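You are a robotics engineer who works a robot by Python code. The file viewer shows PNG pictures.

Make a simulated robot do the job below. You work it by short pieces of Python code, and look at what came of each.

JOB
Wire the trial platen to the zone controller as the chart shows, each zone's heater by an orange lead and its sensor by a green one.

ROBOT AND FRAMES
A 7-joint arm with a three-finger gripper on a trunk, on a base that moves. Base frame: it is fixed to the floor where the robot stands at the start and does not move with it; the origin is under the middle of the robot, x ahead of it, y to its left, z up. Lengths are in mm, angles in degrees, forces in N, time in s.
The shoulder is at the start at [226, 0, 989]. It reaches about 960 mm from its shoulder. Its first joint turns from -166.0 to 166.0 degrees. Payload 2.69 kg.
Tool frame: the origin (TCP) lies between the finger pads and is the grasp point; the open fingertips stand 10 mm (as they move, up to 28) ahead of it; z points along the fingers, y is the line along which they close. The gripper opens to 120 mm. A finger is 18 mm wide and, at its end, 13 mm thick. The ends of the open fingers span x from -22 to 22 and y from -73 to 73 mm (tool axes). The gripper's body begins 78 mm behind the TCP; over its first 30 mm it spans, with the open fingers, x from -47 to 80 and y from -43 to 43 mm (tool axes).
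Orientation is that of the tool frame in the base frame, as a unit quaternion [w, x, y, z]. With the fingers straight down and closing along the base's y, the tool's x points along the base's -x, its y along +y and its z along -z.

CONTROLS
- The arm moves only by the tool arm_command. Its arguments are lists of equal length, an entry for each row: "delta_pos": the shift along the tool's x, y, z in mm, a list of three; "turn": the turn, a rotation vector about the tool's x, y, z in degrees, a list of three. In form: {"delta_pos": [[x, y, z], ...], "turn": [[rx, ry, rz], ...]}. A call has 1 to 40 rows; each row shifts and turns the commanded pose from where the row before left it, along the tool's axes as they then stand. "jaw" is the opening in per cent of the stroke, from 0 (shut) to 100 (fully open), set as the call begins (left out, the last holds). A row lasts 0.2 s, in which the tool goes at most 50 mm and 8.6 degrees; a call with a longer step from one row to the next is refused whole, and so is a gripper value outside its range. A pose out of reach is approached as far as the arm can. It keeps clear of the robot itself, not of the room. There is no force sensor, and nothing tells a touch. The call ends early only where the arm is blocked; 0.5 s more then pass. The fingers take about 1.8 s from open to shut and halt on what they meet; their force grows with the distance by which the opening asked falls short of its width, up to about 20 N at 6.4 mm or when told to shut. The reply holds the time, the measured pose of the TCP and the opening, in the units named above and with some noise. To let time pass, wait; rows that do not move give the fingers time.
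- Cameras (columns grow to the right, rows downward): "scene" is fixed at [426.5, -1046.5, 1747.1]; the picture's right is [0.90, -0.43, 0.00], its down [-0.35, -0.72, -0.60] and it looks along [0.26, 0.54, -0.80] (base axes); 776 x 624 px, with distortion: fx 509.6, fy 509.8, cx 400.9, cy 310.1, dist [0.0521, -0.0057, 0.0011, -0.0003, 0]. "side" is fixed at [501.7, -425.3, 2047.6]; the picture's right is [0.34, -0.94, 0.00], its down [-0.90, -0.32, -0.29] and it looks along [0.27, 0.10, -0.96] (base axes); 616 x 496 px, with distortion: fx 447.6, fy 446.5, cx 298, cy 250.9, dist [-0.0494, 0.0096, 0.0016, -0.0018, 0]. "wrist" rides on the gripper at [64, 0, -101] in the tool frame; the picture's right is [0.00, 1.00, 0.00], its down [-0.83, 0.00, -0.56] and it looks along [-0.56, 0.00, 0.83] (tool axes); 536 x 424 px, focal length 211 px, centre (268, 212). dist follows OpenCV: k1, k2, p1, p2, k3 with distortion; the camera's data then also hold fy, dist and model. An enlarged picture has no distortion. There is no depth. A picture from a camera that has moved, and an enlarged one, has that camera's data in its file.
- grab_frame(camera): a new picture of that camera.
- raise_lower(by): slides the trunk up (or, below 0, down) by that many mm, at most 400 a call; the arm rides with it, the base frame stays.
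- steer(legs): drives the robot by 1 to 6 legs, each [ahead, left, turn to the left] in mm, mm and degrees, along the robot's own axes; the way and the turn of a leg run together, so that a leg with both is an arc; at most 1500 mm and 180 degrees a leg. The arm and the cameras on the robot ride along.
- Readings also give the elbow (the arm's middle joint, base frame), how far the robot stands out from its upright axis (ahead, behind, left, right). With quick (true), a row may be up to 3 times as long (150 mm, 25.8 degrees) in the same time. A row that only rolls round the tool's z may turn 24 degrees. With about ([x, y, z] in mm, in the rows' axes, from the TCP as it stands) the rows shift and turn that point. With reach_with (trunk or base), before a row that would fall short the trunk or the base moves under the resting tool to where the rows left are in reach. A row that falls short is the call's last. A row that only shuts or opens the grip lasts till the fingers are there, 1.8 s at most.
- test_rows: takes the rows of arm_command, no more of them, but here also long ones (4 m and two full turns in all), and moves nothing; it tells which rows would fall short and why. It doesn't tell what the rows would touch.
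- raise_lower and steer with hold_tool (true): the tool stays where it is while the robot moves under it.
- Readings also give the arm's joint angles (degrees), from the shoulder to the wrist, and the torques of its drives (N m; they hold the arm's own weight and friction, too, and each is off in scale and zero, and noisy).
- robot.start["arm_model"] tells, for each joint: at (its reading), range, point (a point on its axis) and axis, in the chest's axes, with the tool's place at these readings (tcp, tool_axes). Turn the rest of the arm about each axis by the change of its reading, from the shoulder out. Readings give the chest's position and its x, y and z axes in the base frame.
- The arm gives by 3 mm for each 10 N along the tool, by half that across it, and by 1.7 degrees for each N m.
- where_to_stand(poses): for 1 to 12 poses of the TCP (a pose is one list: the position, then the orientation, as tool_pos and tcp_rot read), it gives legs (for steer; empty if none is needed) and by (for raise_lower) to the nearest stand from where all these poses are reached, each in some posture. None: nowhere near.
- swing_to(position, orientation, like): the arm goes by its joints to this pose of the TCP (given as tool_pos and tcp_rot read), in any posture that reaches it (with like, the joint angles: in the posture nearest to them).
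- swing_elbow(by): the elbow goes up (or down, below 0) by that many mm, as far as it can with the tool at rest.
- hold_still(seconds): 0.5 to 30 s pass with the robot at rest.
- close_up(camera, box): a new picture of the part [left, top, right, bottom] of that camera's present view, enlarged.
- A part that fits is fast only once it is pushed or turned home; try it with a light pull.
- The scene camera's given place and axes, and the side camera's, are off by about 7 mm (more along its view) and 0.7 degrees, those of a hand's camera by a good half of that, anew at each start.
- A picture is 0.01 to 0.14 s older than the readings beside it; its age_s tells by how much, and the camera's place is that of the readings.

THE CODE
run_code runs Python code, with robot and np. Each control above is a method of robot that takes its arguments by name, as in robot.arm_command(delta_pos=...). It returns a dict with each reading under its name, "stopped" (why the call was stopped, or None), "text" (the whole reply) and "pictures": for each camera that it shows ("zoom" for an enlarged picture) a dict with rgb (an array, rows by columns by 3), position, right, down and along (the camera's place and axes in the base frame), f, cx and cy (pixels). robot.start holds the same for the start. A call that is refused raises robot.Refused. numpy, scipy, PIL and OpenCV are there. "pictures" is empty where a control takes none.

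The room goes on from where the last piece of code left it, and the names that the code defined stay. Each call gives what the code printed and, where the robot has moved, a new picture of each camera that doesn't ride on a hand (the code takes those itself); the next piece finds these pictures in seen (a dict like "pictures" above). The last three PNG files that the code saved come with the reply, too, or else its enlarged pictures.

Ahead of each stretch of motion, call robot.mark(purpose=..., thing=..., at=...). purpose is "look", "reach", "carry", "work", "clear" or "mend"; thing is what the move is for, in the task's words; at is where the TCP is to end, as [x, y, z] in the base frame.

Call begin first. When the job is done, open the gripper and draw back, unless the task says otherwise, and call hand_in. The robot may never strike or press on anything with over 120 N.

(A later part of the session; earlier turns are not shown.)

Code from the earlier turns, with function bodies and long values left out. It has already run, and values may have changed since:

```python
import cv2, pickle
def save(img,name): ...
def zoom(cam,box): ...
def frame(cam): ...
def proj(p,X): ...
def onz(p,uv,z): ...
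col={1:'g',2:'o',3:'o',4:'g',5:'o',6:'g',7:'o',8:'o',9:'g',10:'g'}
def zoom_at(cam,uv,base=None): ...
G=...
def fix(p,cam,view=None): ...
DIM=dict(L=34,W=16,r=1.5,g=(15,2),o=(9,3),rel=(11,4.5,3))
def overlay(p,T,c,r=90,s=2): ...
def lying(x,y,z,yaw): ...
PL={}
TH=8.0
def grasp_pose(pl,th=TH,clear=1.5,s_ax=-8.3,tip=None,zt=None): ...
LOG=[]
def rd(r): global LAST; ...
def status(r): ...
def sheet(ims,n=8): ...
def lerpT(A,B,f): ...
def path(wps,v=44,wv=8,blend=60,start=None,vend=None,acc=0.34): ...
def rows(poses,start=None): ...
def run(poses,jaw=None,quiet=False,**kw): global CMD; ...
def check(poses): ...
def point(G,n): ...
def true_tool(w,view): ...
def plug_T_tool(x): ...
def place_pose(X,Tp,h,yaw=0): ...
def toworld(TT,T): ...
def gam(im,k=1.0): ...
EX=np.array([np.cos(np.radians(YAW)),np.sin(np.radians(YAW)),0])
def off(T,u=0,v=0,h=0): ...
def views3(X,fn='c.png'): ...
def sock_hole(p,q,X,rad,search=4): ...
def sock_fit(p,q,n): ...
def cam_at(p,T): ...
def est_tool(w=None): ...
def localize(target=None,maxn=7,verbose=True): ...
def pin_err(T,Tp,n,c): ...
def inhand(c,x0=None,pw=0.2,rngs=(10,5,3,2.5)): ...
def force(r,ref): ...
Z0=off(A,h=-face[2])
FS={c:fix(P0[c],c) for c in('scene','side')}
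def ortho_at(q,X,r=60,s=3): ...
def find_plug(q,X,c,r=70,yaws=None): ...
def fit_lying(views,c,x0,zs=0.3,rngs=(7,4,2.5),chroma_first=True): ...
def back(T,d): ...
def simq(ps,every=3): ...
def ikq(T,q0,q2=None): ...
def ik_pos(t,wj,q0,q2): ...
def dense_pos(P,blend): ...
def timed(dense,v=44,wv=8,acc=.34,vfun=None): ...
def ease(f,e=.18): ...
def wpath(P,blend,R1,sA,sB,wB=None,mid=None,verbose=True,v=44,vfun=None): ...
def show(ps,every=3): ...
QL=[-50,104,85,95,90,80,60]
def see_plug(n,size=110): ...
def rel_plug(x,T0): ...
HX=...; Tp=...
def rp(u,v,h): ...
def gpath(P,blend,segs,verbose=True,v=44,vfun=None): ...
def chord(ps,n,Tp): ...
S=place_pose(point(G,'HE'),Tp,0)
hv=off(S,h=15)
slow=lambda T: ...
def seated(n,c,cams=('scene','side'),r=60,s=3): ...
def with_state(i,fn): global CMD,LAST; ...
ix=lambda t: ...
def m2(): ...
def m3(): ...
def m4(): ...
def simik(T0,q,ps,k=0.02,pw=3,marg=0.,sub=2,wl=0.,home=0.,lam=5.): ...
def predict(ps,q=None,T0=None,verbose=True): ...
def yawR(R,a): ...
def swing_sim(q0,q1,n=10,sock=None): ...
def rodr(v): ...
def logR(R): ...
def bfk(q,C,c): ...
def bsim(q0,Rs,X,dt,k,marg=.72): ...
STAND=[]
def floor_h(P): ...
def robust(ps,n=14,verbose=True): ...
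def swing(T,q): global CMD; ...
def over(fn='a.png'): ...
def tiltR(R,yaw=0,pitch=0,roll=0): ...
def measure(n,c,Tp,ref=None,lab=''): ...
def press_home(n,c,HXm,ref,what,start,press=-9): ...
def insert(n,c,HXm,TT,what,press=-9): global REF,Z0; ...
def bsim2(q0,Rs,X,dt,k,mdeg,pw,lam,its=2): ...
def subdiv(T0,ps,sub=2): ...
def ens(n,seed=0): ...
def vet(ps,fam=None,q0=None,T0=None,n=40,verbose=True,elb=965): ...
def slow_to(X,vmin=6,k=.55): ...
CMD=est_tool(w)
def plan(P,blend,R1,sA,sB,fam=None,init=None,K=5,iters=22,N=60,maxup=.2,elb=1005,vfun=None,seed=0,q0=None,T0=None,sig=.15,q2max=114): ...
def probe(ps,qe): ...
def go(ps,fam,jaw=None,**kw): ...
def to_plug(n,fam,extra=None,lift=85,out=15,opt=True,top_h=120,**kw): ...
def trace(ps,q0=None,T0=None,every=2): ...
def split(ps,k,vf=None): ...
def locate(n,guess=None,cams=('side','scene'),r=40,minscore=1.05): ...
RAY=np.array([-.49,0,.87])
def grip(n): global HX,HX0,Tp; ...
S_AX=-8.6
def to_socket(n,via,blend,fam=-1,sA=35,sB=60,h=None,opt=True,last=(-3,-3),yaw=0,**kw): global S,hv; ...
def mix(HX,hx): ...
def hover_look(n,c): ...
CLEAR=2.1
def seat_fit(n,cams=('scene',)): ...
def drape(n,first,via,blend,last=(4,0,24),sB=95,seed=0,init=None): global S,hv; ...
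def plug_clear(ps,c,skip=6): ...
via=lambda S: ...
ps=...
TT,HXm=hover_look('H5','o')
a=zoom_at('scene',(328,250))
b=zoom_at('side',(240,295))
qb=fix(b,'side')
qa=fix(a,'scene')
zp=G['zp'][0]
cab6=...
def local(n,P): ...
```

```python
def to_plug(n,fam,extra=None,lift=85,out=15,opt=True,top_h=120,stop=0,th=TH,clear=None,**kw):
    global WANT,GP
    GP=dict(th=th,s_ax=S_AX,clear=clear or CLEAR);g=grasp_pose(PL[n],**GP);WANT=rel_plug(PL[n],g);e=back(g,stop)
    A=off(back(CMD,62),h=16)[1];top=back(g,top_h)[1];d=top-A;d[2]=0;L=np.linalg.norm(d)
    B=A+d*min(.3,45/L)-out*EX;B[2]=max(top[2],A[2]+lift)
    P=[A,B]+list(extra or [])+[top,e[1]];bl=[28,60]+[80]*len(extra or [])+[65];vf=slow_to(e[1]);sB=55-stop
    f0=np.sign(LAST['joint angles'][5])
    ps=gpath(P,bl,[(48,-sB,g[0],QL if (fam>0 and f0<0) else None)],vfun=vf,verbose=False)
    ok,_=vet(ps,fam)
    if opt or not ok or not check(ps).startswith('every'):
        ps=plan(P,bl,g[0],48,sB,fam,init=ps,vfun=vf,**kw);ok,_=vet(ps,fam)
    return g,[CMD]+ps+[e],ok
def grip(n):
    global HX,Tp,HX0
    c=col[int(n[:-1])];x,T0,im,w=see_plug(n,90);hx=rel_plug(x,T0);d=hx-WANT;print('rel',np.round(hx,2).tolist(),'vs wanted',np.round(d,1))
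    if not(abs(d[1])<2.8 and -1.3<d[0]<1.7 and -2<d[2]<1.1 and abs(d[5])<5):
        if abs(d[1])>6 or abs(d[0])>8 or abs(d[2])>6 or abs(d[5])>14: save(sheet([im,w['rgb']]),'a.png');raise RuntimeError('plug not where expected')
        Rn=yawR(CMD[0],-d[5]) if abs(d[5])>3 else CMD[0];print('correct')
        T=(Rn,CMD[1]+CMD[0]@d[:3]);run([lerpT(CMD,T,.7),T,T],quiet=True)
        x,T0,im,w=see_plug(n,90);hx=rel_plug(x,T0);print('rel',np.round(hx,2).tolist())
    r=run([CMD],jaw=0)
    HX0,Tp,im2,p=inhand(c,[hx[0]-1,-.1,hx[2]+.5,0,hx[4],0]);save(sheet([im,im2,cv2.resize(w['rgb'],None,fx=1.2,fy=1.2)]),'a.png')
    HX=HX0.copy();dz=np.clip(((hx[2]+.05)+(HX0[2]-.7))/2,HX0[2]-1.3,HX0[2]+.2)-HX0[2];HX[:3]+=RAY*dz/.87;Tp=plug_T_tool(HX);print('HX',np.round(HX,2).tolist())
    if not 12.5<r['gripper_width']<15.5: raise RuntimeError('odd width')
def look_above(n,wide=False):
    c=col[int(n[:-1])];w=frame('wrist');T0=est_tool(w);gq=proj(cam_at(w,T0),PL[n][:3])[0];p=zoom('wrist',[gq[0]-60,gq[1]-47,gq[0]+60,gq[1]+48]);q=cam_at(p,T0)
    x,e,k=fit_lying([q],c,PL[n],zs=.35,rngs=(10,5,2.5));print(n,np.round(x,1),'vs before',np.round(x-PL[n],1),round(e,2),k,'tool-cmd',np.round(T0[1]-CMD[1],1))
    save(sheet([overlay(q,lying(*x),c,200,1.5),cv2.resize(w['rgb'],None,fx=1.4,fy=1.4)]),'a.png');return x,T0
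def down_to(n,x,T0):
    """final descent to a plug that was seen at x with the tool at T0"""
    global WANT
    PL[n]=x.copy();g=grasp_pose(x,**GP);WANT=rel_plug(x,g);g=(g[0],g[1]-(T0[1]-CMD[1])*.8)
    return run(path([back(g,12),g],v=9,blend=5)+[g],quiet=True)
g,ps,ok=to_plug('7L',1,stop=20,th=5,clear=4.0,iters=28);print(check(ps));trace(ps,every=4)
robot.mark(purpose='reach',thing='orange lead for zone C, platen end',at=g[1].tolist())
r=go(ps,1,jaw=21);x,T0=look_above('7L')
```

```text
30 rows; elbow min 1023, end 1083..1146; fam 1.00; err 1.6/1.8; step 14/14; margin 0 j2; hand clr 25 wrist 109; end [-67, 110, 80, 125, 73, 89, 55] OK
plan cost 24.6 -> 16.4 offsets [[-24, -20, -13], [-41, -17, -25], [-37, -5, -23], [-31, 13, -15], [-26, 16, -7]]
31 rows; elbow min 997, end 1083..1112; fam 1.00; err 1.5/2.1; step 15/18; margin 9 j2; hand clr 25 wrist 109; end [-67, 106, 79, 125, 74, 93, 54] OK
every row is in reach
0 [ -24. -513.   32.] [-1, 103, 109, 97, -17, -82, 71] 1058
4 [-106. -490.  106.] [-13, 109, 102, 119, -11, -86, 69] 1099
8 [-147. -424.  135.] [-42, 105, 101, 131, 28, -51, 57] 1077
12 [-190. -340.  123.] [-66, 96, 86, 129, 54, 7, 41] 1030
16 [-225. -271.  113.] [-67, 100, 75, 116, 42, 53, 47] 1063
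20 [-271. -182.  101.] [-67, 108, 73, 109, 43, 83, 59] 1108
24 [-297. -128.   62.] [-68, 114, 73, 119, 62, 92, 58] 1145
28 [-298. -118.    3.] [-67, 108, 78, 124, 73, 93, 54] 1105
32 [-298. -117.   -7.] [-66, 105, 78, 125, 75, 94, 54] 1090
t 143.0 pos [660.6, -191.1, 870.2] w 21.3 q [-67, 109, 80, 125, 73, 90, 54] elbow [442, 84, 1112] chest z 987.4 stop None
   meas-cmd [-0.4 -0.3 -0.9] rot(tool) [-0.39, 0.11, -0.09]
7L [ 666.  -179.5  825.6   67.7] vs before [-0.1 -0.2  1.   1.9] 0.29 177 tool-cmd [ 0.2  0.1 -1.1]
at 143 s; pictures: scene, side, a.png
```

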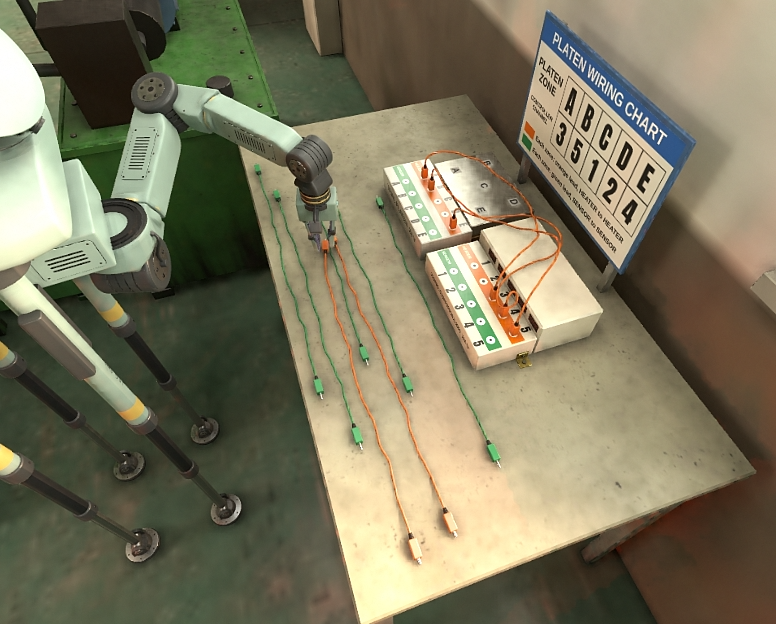

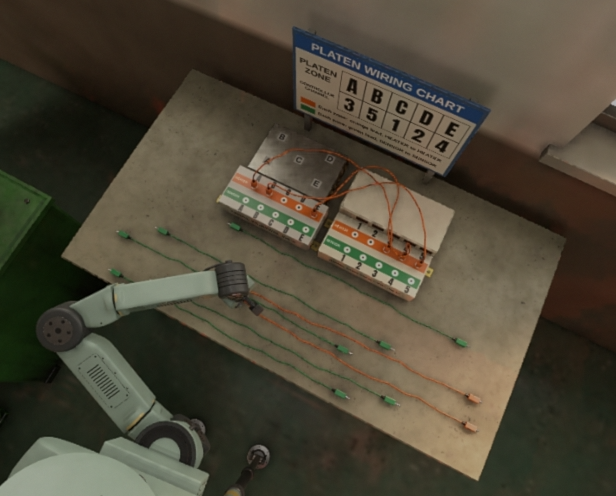

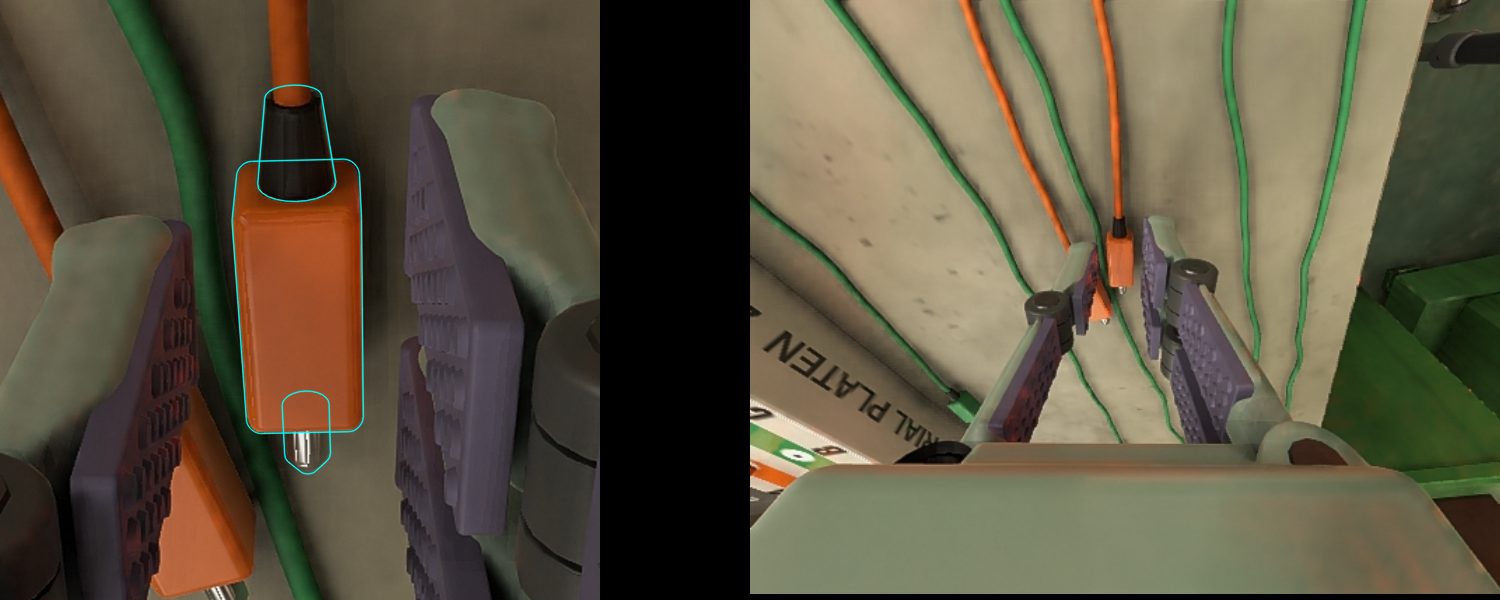

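```python
r=down_to('7L',x,T0);grip('7L')
ps,ok=to_socket('HC',lambda S:[CMD[1]+[0,10,140],rp(-200,-50,190),off(S,-75,-10,45)[1],off(S,-25,0,19)[1]],[60,80,40,12],sB=95,last=(-6,0),iters=28);show(ps,4);plug_clear(ps,'o')
```

```text
7L seen [665.4, -179.4, 825.9, 67.8] vs fixed [-0.7, 0.1, 0.3, 0.1] 0.23 254 tool-cmd [ 0.6  1.  -0.6]
rel [0.77, 0.61, 0.86, 0.23, -3.03, -0.15] vs wanted [ 1.1  0.6 -0.1  0.2 -0.  -0.2]
t 145.1 pos [662.0, -188.8, 852.3] w 14.0 q [-67, 108, 82, 125, 75, 89, 52] elbow [446, 83, 1105] chest z 987.4 stop None
   meas-cmd [ 0.3  0.9 -0.7] rot(tool) [-0.33, -0.06, 0.06]
in hand [0.07, -0.1, 1.96, 0.02, -3.02, -0.42] 0.09 49
HX [0.56, -0.1, 1.09, 0.02, -3.02, -0.42]
27 rows; elbow min 672, end 675..687; fam 1.00; err 5.6/26.5; step 18/28; margin 0 j5; hand clr 18 wrist 104; end [-15, 25, 11, 118, 164, 58, 5] BAD
plan cost 140.8 -> 134.2 offsets [[-5, -10, -3], [-4, -15, -8], [-2, -21, -12], [4, -25, -10], [6, -24, -9]]
28 rows; elbow min 672, end 675..687; fam 1.00; err 2.9/6.8; step 17/26; margin 0 j5; hand clr 18 wrist 104; end [-15, 25, 11, 118, 164, 58, 5] BAD
every row is in reach
0 [-297. -115.  -10.] z [0.03, 0.08, -1.0] x [-0.38, -0.92, -0.09]
4 [-296. -107.   80.] z [0.29, -0.19, -0.94] x [-0.26, -0.96, 0.11]
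8 [-266.  -88.  139.] z [0.58, -0.48, -0.66] x [-0.2, -0.87, 0.45]
12 [-205.  -64.  167.] z [0.8, -0.55, -0.24] x [-0.23, -0.65, 0.72]
16 [-150.  -79.  131.] z [0.92, -0.39, 0.07] x [-0.21, -0.32, 0.92]
20 [-100. -102.   76.] z [0.99, -0.14, -0.09] x [0.08, -0.02, 1.0]
24 [-33. -97.  49.] z [0.99, -0.14, -0.09] x [0.08, -0.02, 1.0]
28 [-25. -97.  41.] z [0.99, -0.14, -0.09] x [0.08, -0.02, 1.0]
29 [-25. -97.  41.] z [0.99, -0.14, -0.09] x [0.08, -0.02, 1.0]
plug clearance 10 at [-47. -98.  48.] | hand 18 [-22.  33. -20.] [-25. -97.  41.]
at 145 s; pictures: scene, side, a.png
```

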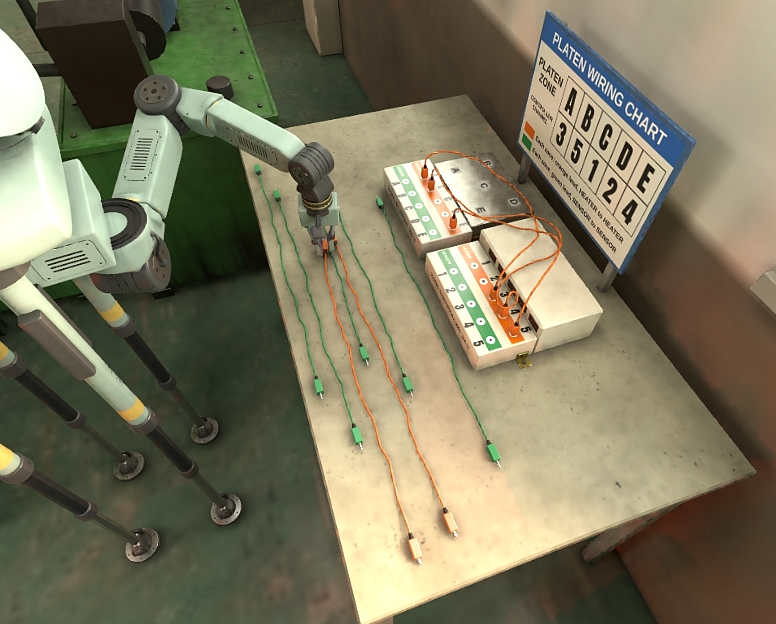

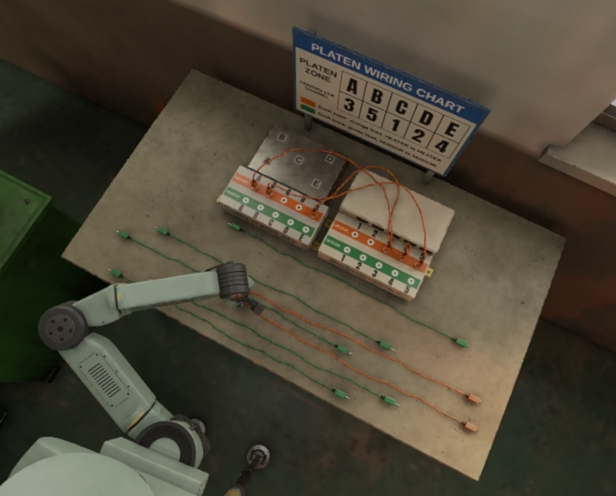

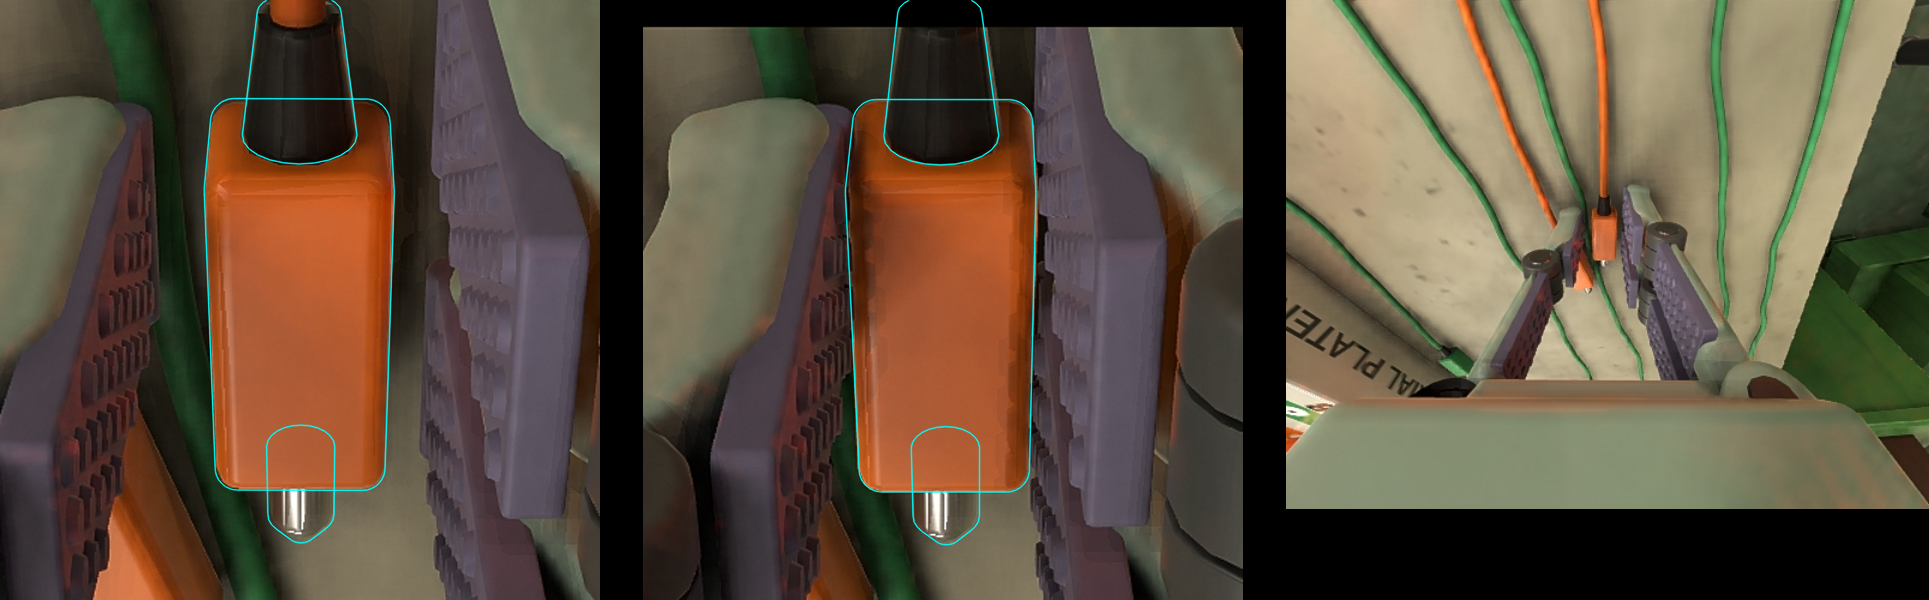

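```python
LIB=[[[-24,-15,-23],[-20,-20,-27],[-15,-20,-25],[-8,-21,-13],[-6,-32,-1]],[[-30,-10,-30],[-35,-15,-45],[-30,-20,-45],[-15,-25,-35],[-8,-25,-15]],[[-22,-9,-14],[-19,-21,-19],[-9,-26,-21],[1,-28,-12],[2,-33,-2]]]
def to_socket(n,via,blend,fam=-1,sA=35,sB=60,h=None,opt=True,last=(-3,-3),yaw=0,**kw):
    global S,hv
    c='o' if n[0]=='H' else 'g';S=off(place_pose(point(G,n),plug_T_tool(HX),0,yaw),1.5,-.4,2.3);h=h or DIM[c][0]+4.5;hv=off(S,h=h)
    P=list(via(S))+[off(S,last[0],last[1],h+(last[2] if len(last)>2 else 9))[1],hv[1]];bl=list(blend)+[8];vf=slow_to(hv[1],7,.6)
    if np.sign(LAST['joint angles'][5])==fam:
        ps=gpath(P,bl,[(sA,-sB,S[0],None)],vfun=vf,verbose=False);ok,qe=vet(ps,fam,elb=985);inits=[ps]
        ok=ok and probe(ps,qe).startswith('every') and not opt
    else: ok=False;inits=LIB
    for init in inits:
        if ok: break
        ps=plan(P,bl,S[0],sA,sB,fam,init=init,vfun=vf,**kw);ok,qe=vet(ps,fam,elb=975);ok=ok and probe(ps,qe).startswith('every')
    ps=ps+[hv,hv];print('cleared' if ok else 'NOT cleared');plug_clear(ps,c)
    return ps,ok
ps,ok=to_socket('HC',lambda S:[CMD[1]+[0,10,140],rp(-200,-50,190),off(S,-75,-10,50)[1],off(S,-25,0,20)[1]],[60,80,40,12],sB=80,last=(-6,0,4),iters=28);show(ps,4)
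```

```text
plan cost 136.7 -> 131.9 offsets [[-4, -13, -5], [0, -20, -9], [2, -29, -16], [8, -33, -14], [11, -31, -6]]
29 rows; elbow min 673, end 675..687; fam 1.00; err 2.6/10.2; step 12/20; margin 0 j5; hand clr 18 wrist 104; end [-15, 25, 11, 118, 164, 58, 5] BAD
plan cost 61.1 -> 20.1 offsets [[-20, 18, -31], [-30, 24, -30], [-29, 15, -26], [-22, 0, -15], [-12, -24, -7]]
33 rows; elbow min 1003, end 1009..1088; fam -1.00; err 1.7/1.9; step 16/18; margin 7 j2; hand clr 18 wrist 104; end [-62, 103, 105, 118, 7, -47, 69] OK
cleared
plug clearance 10 at [-47. -97.  48.] | hand 18 [-22.  33. -20.] [-25. -97.  42.]
0 [-297. -115.  -10.] z [0.03, 0.08, -1.0] x [-0.38, -0.92, -0.09]
4 [-297. -109.   70.] z [-0.13, -0.25, -0.96] x [-0.55, -0.79, 0.28]
8 [-285.  -99.  114.] z [-0.33, -0.63, -0.71] x [-0.35, -0.61, 0.71]
12 [-249.  -78.  153.] z [-0.04, -0.86, -0.51] x [0.02, -0.51, 0.86]
16 [-201.  -64.  167.] z [0.46, -0.81, -0.36] x [0.14, -0.34, 0.93]
20 [-166.  -71.  150.] z [0.81, -0.58, -0.02] x [-0.09, -0.16, 0.98]
24 [-126.  -92.  106.] z [0.97, -0.23, 0.05] x [-0.06, -0.03, 1.0]
28 [-44. -97.  47.] z [0.99, -0.14, -0.09] x [0.08, -0.02, 1.0]
32 [-25. -97.  42.] z [0.99, -0.14, -0.09] x [0.08, -0.02, 1.0]
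34 [-25. -97.  42.] z [0.99, -0.14, -0.09] x [0.08, -0.02, 1.0]
at 145 s; pictures: scene, side
```

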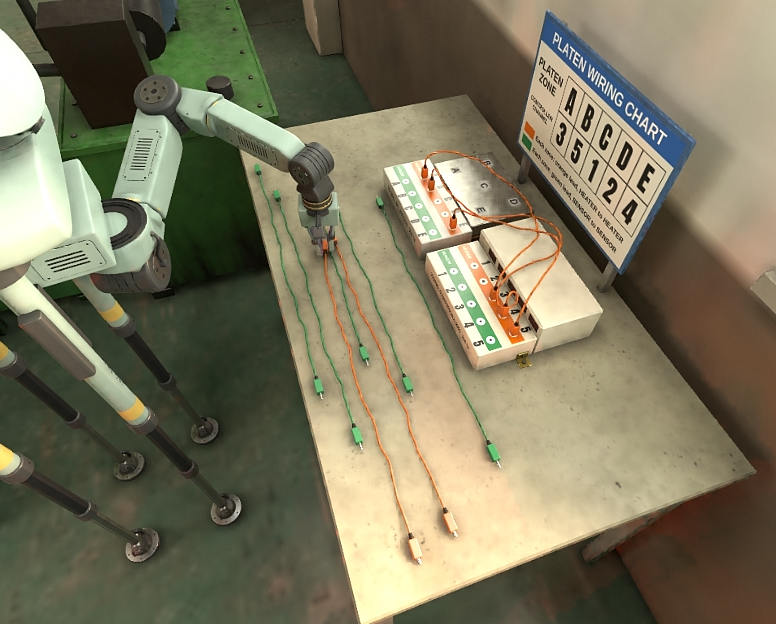

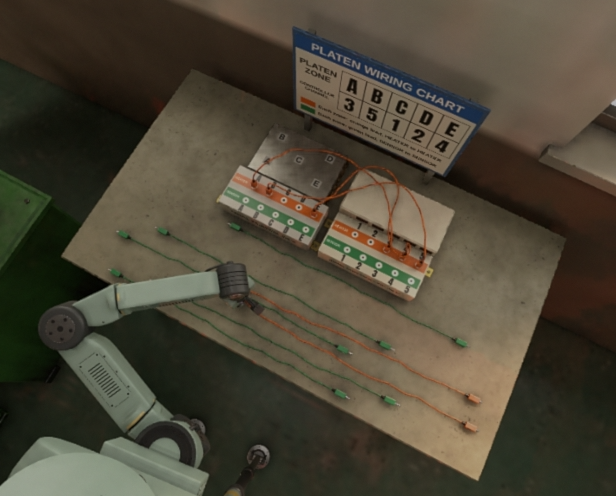

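```python
import inspect
robot.mark(purpose='carry',thing='orange lead to platen zone C heater socket',at=S[1].tolist())
r=go(ps,-1)
TT,HXm=hover_look('HC','o')
```

```text
t 152.2 pos [934.3, -208.9, 919.5] w 14.0 q [-61, 103, 106, 118, 7, -48, 68] elbow [475, 77, 1064] chest z 989.3 stop None
   meas-cmd [ 0.6 -0.8 -0.1] rot(tool) [-0.15, -0.17, -0.04]
sockets [('HC', 68), ('SC', 90), ('SE', 90), ('SA', 89)] max res 0.3 shift [-1.37, 0.59, -1.62, -0.05, 0.04, -0.04]
in hand [-0.21, -0.1, 2.91, 0.02, -2.98, -0.16] 0.22 48
HXm [0.76, -0.1, 1.19, 0.02, -3.02, -0.29] tip [1.19, -0.18, 5.1] tool-cmd [-0.3  0.3 -1.8]
at 152 s; pictures: scene, side, a.png
```

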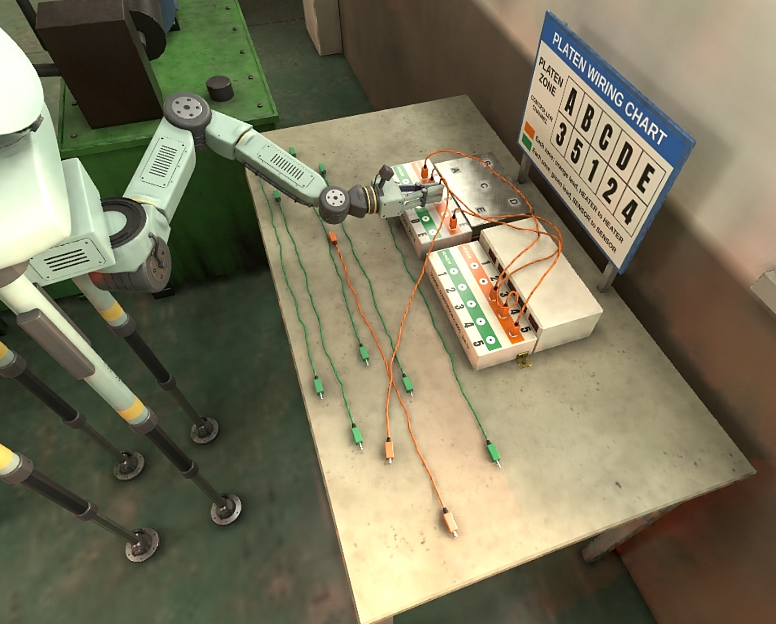

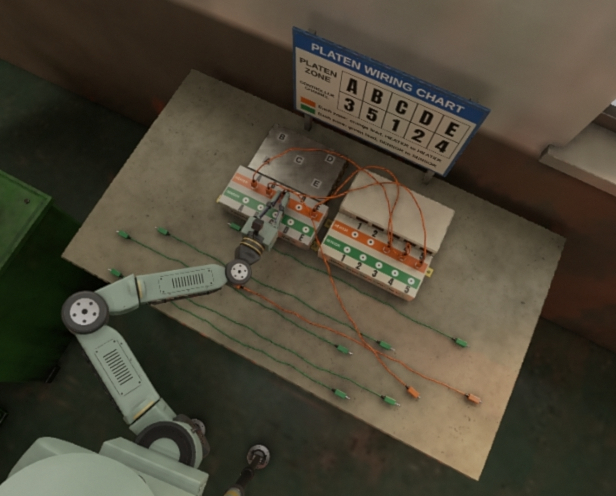

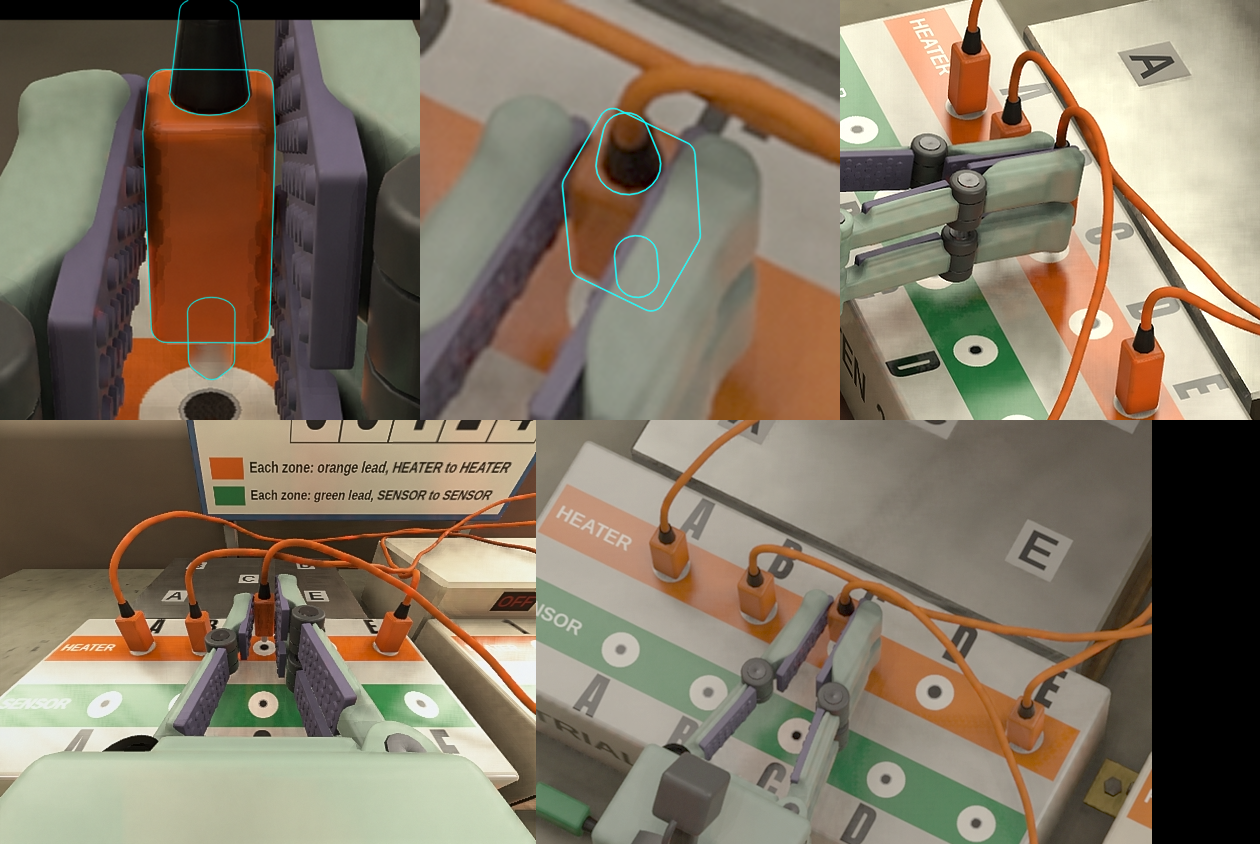

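```python
ok=insert('HC','o',HXm,TT,'orange plug in heater socket C')
gs=onz(FS['side'],(413,393),G['zp'][0]);print(gs, PL['7R'])
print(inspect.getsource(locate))
```

```text
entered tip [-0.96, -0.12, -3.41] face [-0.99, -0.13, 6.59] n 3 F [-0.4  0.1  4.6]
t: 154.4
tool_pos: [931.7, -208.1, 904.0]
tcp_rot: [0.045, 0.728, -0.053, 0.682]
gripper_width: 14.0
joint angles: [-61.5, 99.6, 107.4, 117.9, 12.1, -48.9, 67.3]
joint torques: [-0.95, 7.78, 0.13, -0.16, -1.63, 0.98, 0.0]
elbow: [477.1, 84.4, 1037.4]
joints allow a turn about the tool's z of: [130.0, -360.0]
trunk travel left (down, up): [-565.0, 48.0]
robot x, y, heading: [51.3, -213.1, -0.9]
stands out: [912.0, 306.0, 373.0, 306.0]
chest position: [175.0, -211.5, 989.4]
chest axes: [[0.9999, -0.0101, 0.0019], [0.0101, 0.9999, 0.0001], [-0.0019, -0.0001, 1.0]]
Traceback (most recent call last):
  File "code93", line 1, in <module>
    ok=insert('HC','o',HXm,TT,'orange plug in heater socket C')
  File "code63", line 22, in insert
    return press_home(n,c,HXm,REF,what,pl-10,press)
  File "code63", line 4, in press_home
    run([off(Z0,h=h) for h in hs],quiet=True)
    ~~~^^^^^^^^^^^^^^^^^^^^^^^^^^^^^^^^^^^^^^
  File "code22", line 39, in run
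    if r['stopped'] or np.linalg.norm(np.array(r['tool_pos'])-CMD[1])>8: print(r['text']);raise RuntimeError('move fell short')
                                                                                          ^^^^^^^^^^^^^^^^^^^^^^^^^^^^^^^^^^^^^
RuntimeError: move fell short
at 154 s; pictures: scene, side, 695_zoom.png, 696_zoom.png, 697_zoom.png
```

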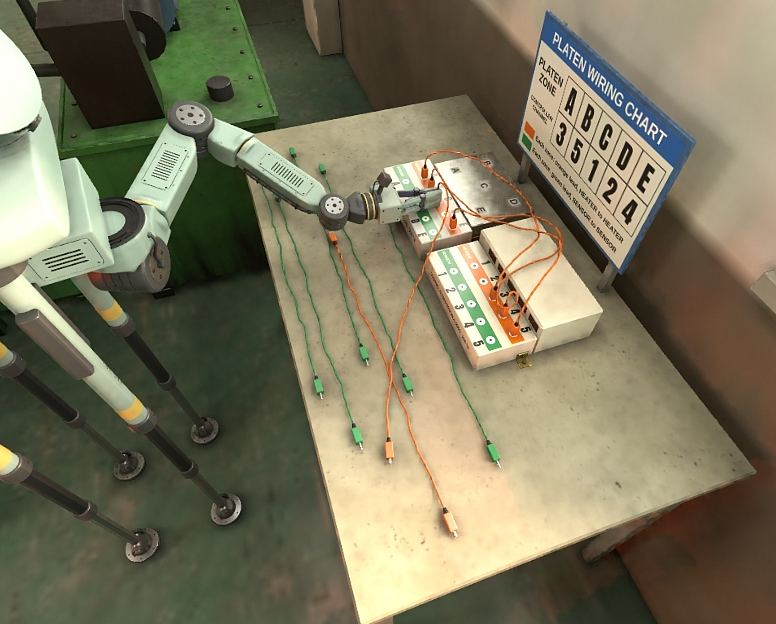

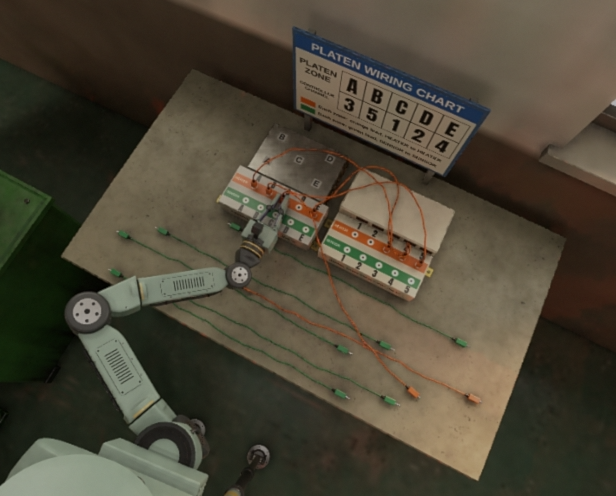

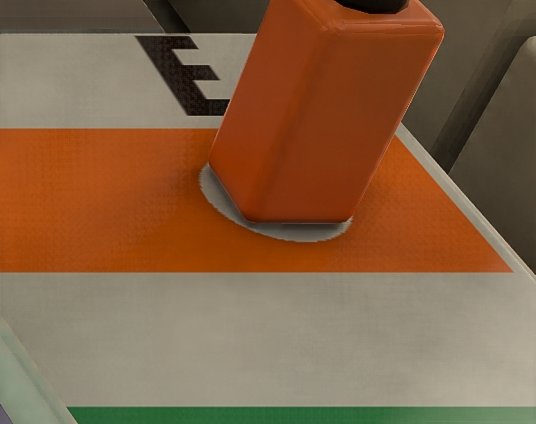

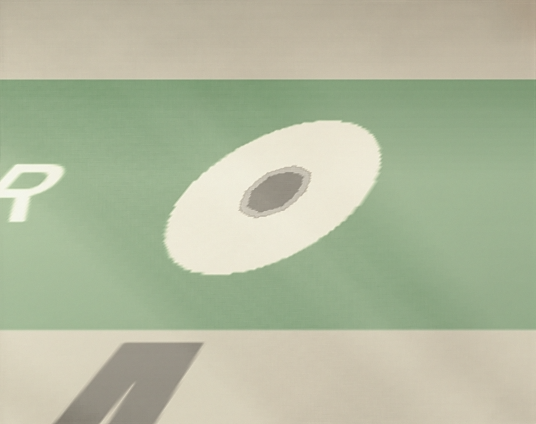

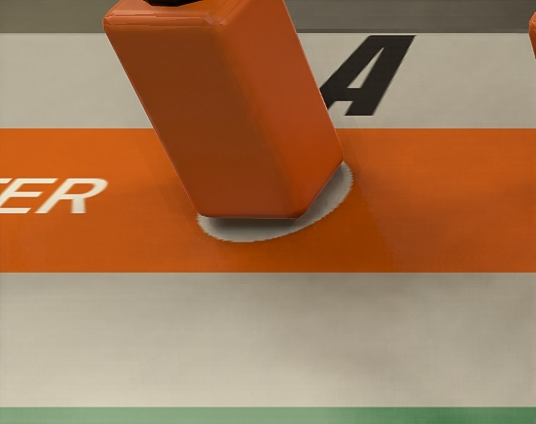

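```python
print(CMD[1],Z0[1],LAST['tool_pos'],LAST['stopped'])
hx,Tp_,im,p=inhand('o',HXm);tip,face,TT=measure('HC','o',plug_T_tool(HXm),REF,'pressed');save(im,'a.png')
```

```text
[ 932.6 -207.7  895.5] [ 932.6 -207.7  904.5] [931.7, -208.1, 904.0] None
in hand [0.05, -0.1, 2.6, -0.02, -2.99, 0.35] 0.32 49
pressed tip [-0.87, 0.06, -9.61] face [-1.03, 0.05, 0.38] n 5 F [ 2.2  0.4 15.9]
at 154 s; pictures: a.png
```

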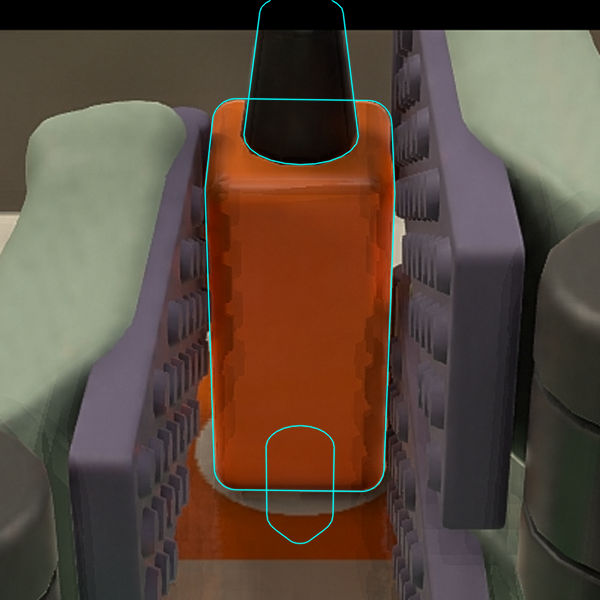

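```python
def run(poses,jaw=None,quiet=False,**kw):
    global CMD
    for i in range(0,len(poses),40):
        ch=poses[i:i+40];dp,tn=rows(ch);a=dict(delta_pos=dp,turn=tn,**kw)
        if jaw is not None and i==0: a['jaw']=float(jaw/1.2)
        r=robot.arm_command(**a);CMD=ch[-1]
        if quiet and not r['stopped']: rd(r)
        else: status(r)
        LOG[-1]['cmd']=CMD
        if r['stopped'] or np.linalg.norm(np.array(r['tool_pos'])-CMD[1])>11: print(r['text']);raise RuntimeError('move fell short')
    return r
robot.mark(purpose='work',thing='light pull on the orange plug in heater socket C',at=off(Z0,h=2.5)[1].tolist())
run([off(Z0,h=h) for h in(-3,1.5,2.4,2.4)],quiet=True)
tip2,face2,TT=measure('HC','o',plug_T_tool(HXm),REF,'pulled')
if face2[2]<.8: STAND.append('HC');print('HOLDS')
gs=onz(FS['side'],(413,393),G['zp'][0]);print(gs, PL['7R'])
```

```text
pulled tip [-0.98, 0.06, -9.27] face [-0.97, 0.07, 0.73] n 5 F [ 2.6 -1.3 -1.1]
HOLDS
[ 576.9 -713.5  824.6] [ 544.  -878.6  824.4  -97.3]
at 155 s; pictures: scene, side, 721_zoom.png, 722_zoom.png, 723_zoom.png
```

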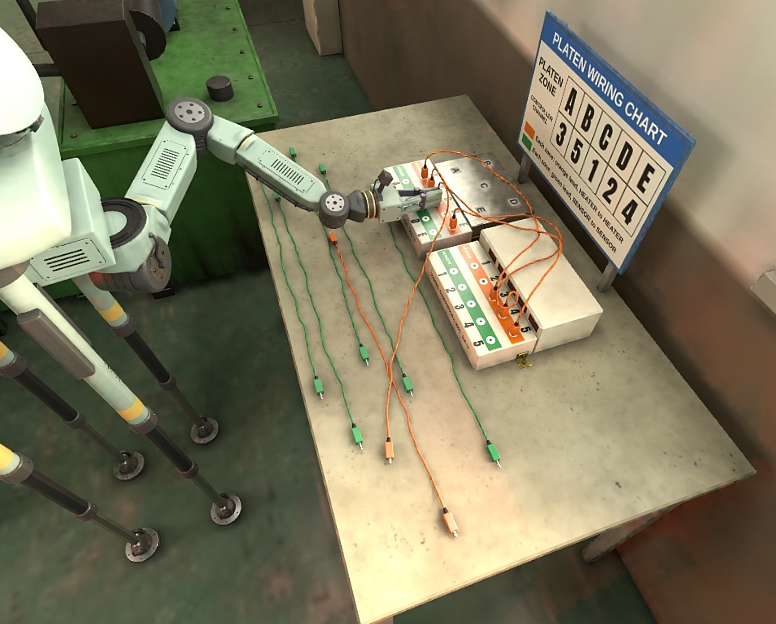

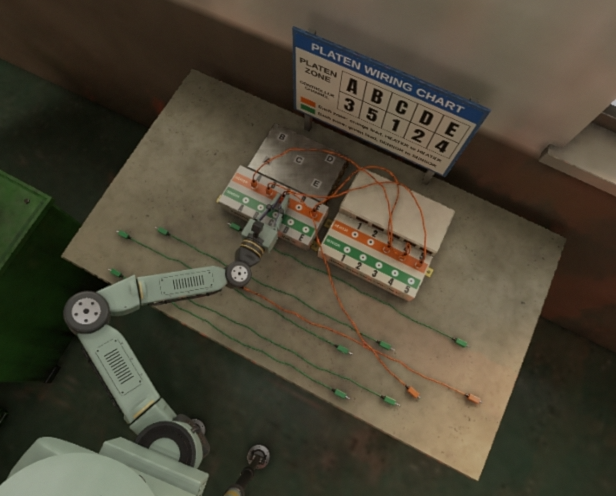

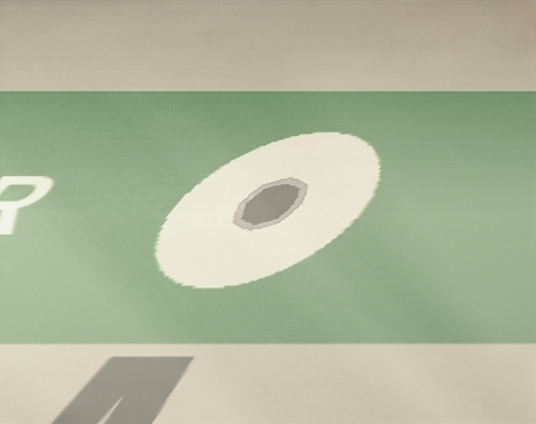

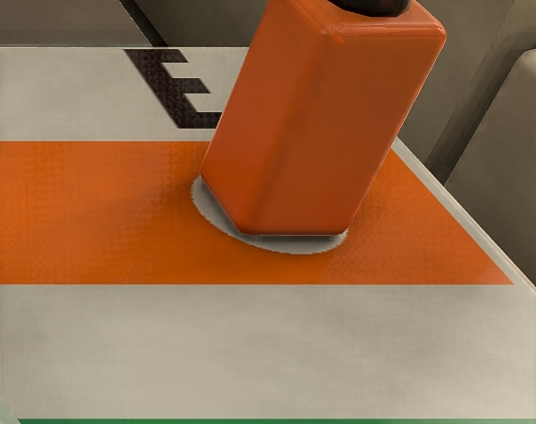

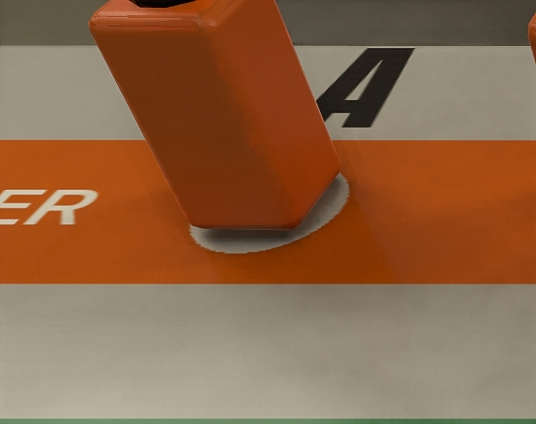

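```python
ims=locate('7R',gs)
Xc=onz(FS['side'],(372,350),820)
a=zoom_at('side',(372,350));b=zoom_at('scene',proj(FS['scene'],Xc)[0])
save(sheet(ims),'b.png');save(sheet([gam(a['rgb']),b['rgb']]),'a.png')
```

```text
7R scores [1.36, 1.29] [579.2, -712.9, 824.7, 247.5] row [-307.6 -645.3] moved [ 35.2 165.7] 0.21 170
at 155 s; pictures: b.png, a.png
```

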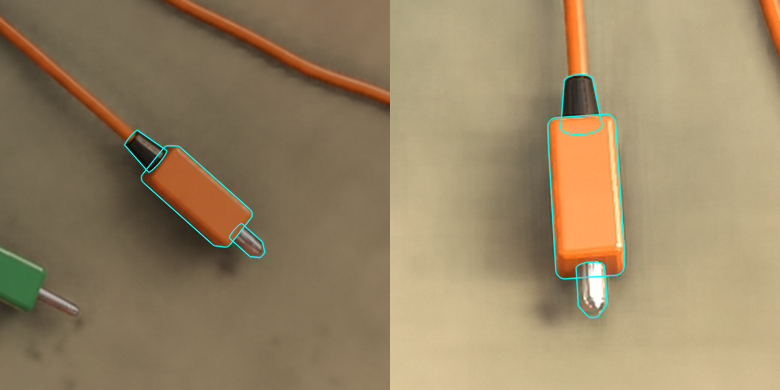

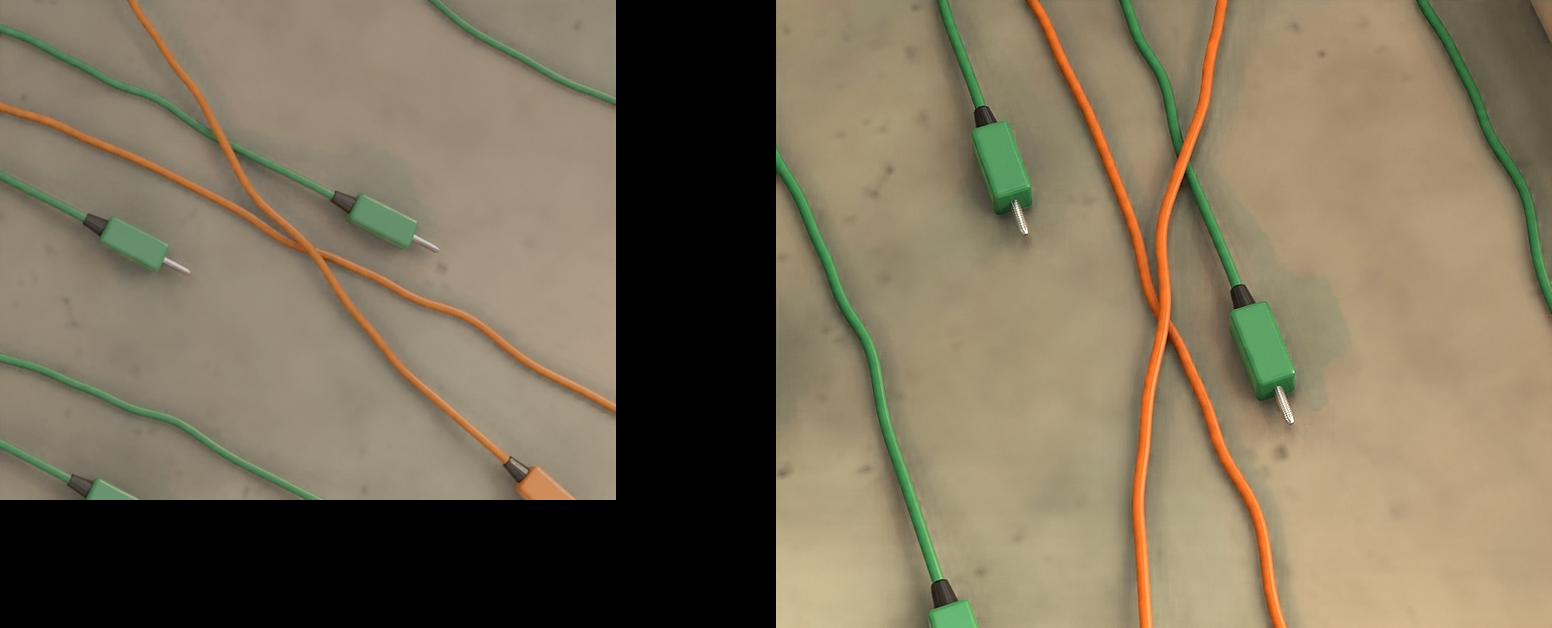

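```python
g,ps,ok=to_plug('7R',-1,opt=False)
print(ok,len(ps),check(ps))
```

```text
26 rows; elbow min 1036, end 1036..1042; fam -1.00; err 1.2/1.4; step 15/16; margin 1 j2; hand clr 7 wrist 93; end [10, 97, 84, 88, -99, -89, 13] OK
True 28 every row is in reach
at 155 s; pictures: scene, side
```

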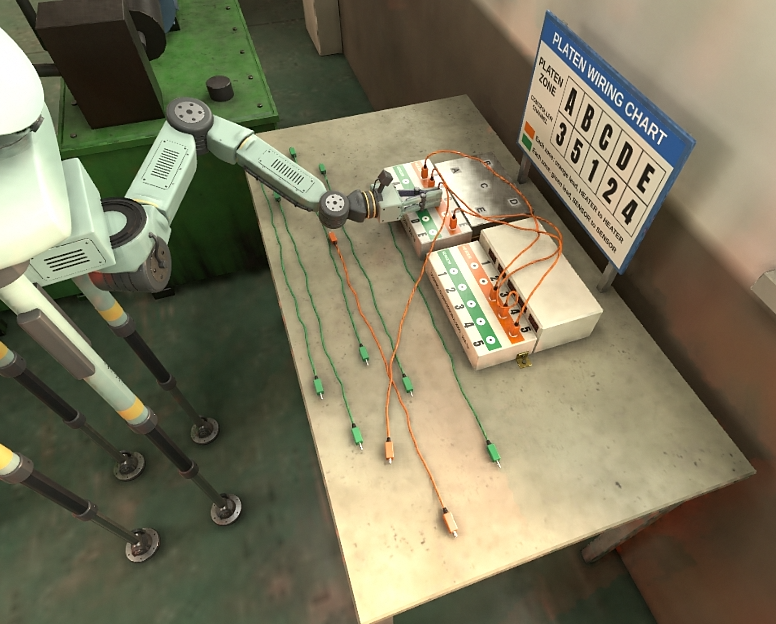

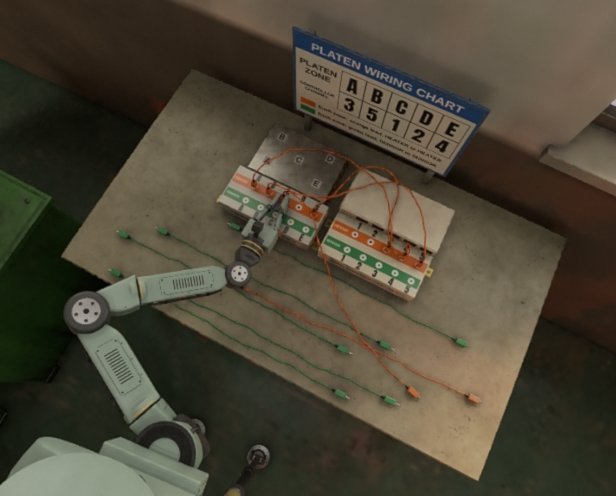

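```python
robot.mark(purpose='reach',thing='free plug of the zone C orange lead',at=g[1].tolist())
go(ps,-1,jaw=24)
grip('7R')
print(seat_fit('HC') if False else '')
```

```text
t 161.5 pos [581.8, -701.5, 850.9] w 24.6 q [10, 94, 81, 88, -96, -92, 13] elbow [619, -319, 1021] chest z 989.5 stop None
   meas-cmd [-2.1  0.2  0.6] rot(tool) [0.09, 0.05, 0.26]
7R seen [577.6, -712.5, 825.7, 247.4] vs fixed [-1.6, 0.4, 1.0, -0.0] 0.23 253 tool-cmd [-2.4  0.2  0.5]
rel [0.13, 0.71, 0.1, -0.04, -0.03, -0.12] vs wanted [ 0.4  0.7 -0.5 -0.  -0.  -0.1]
t 162.5 pos [582.1, -701.0, 850.5] w 14.1 q [10, 94, 81, 88, -96, -92, 13] elbow [622, -317, 1023] chest z 989.4 stop None
   meas-cmd [-1.8  0.7  0.2] rot(tool) [-0.01, -0.02, 0.27]
in hand [-1.08, -0.1, 0.86, -0.01, -0.02, 0.2] 0.13 49
HX [-0.68, -0.1, 0.16, -0.01, -0.02, 0.2]
at 162 s; pictures: scene, side, a.png
```

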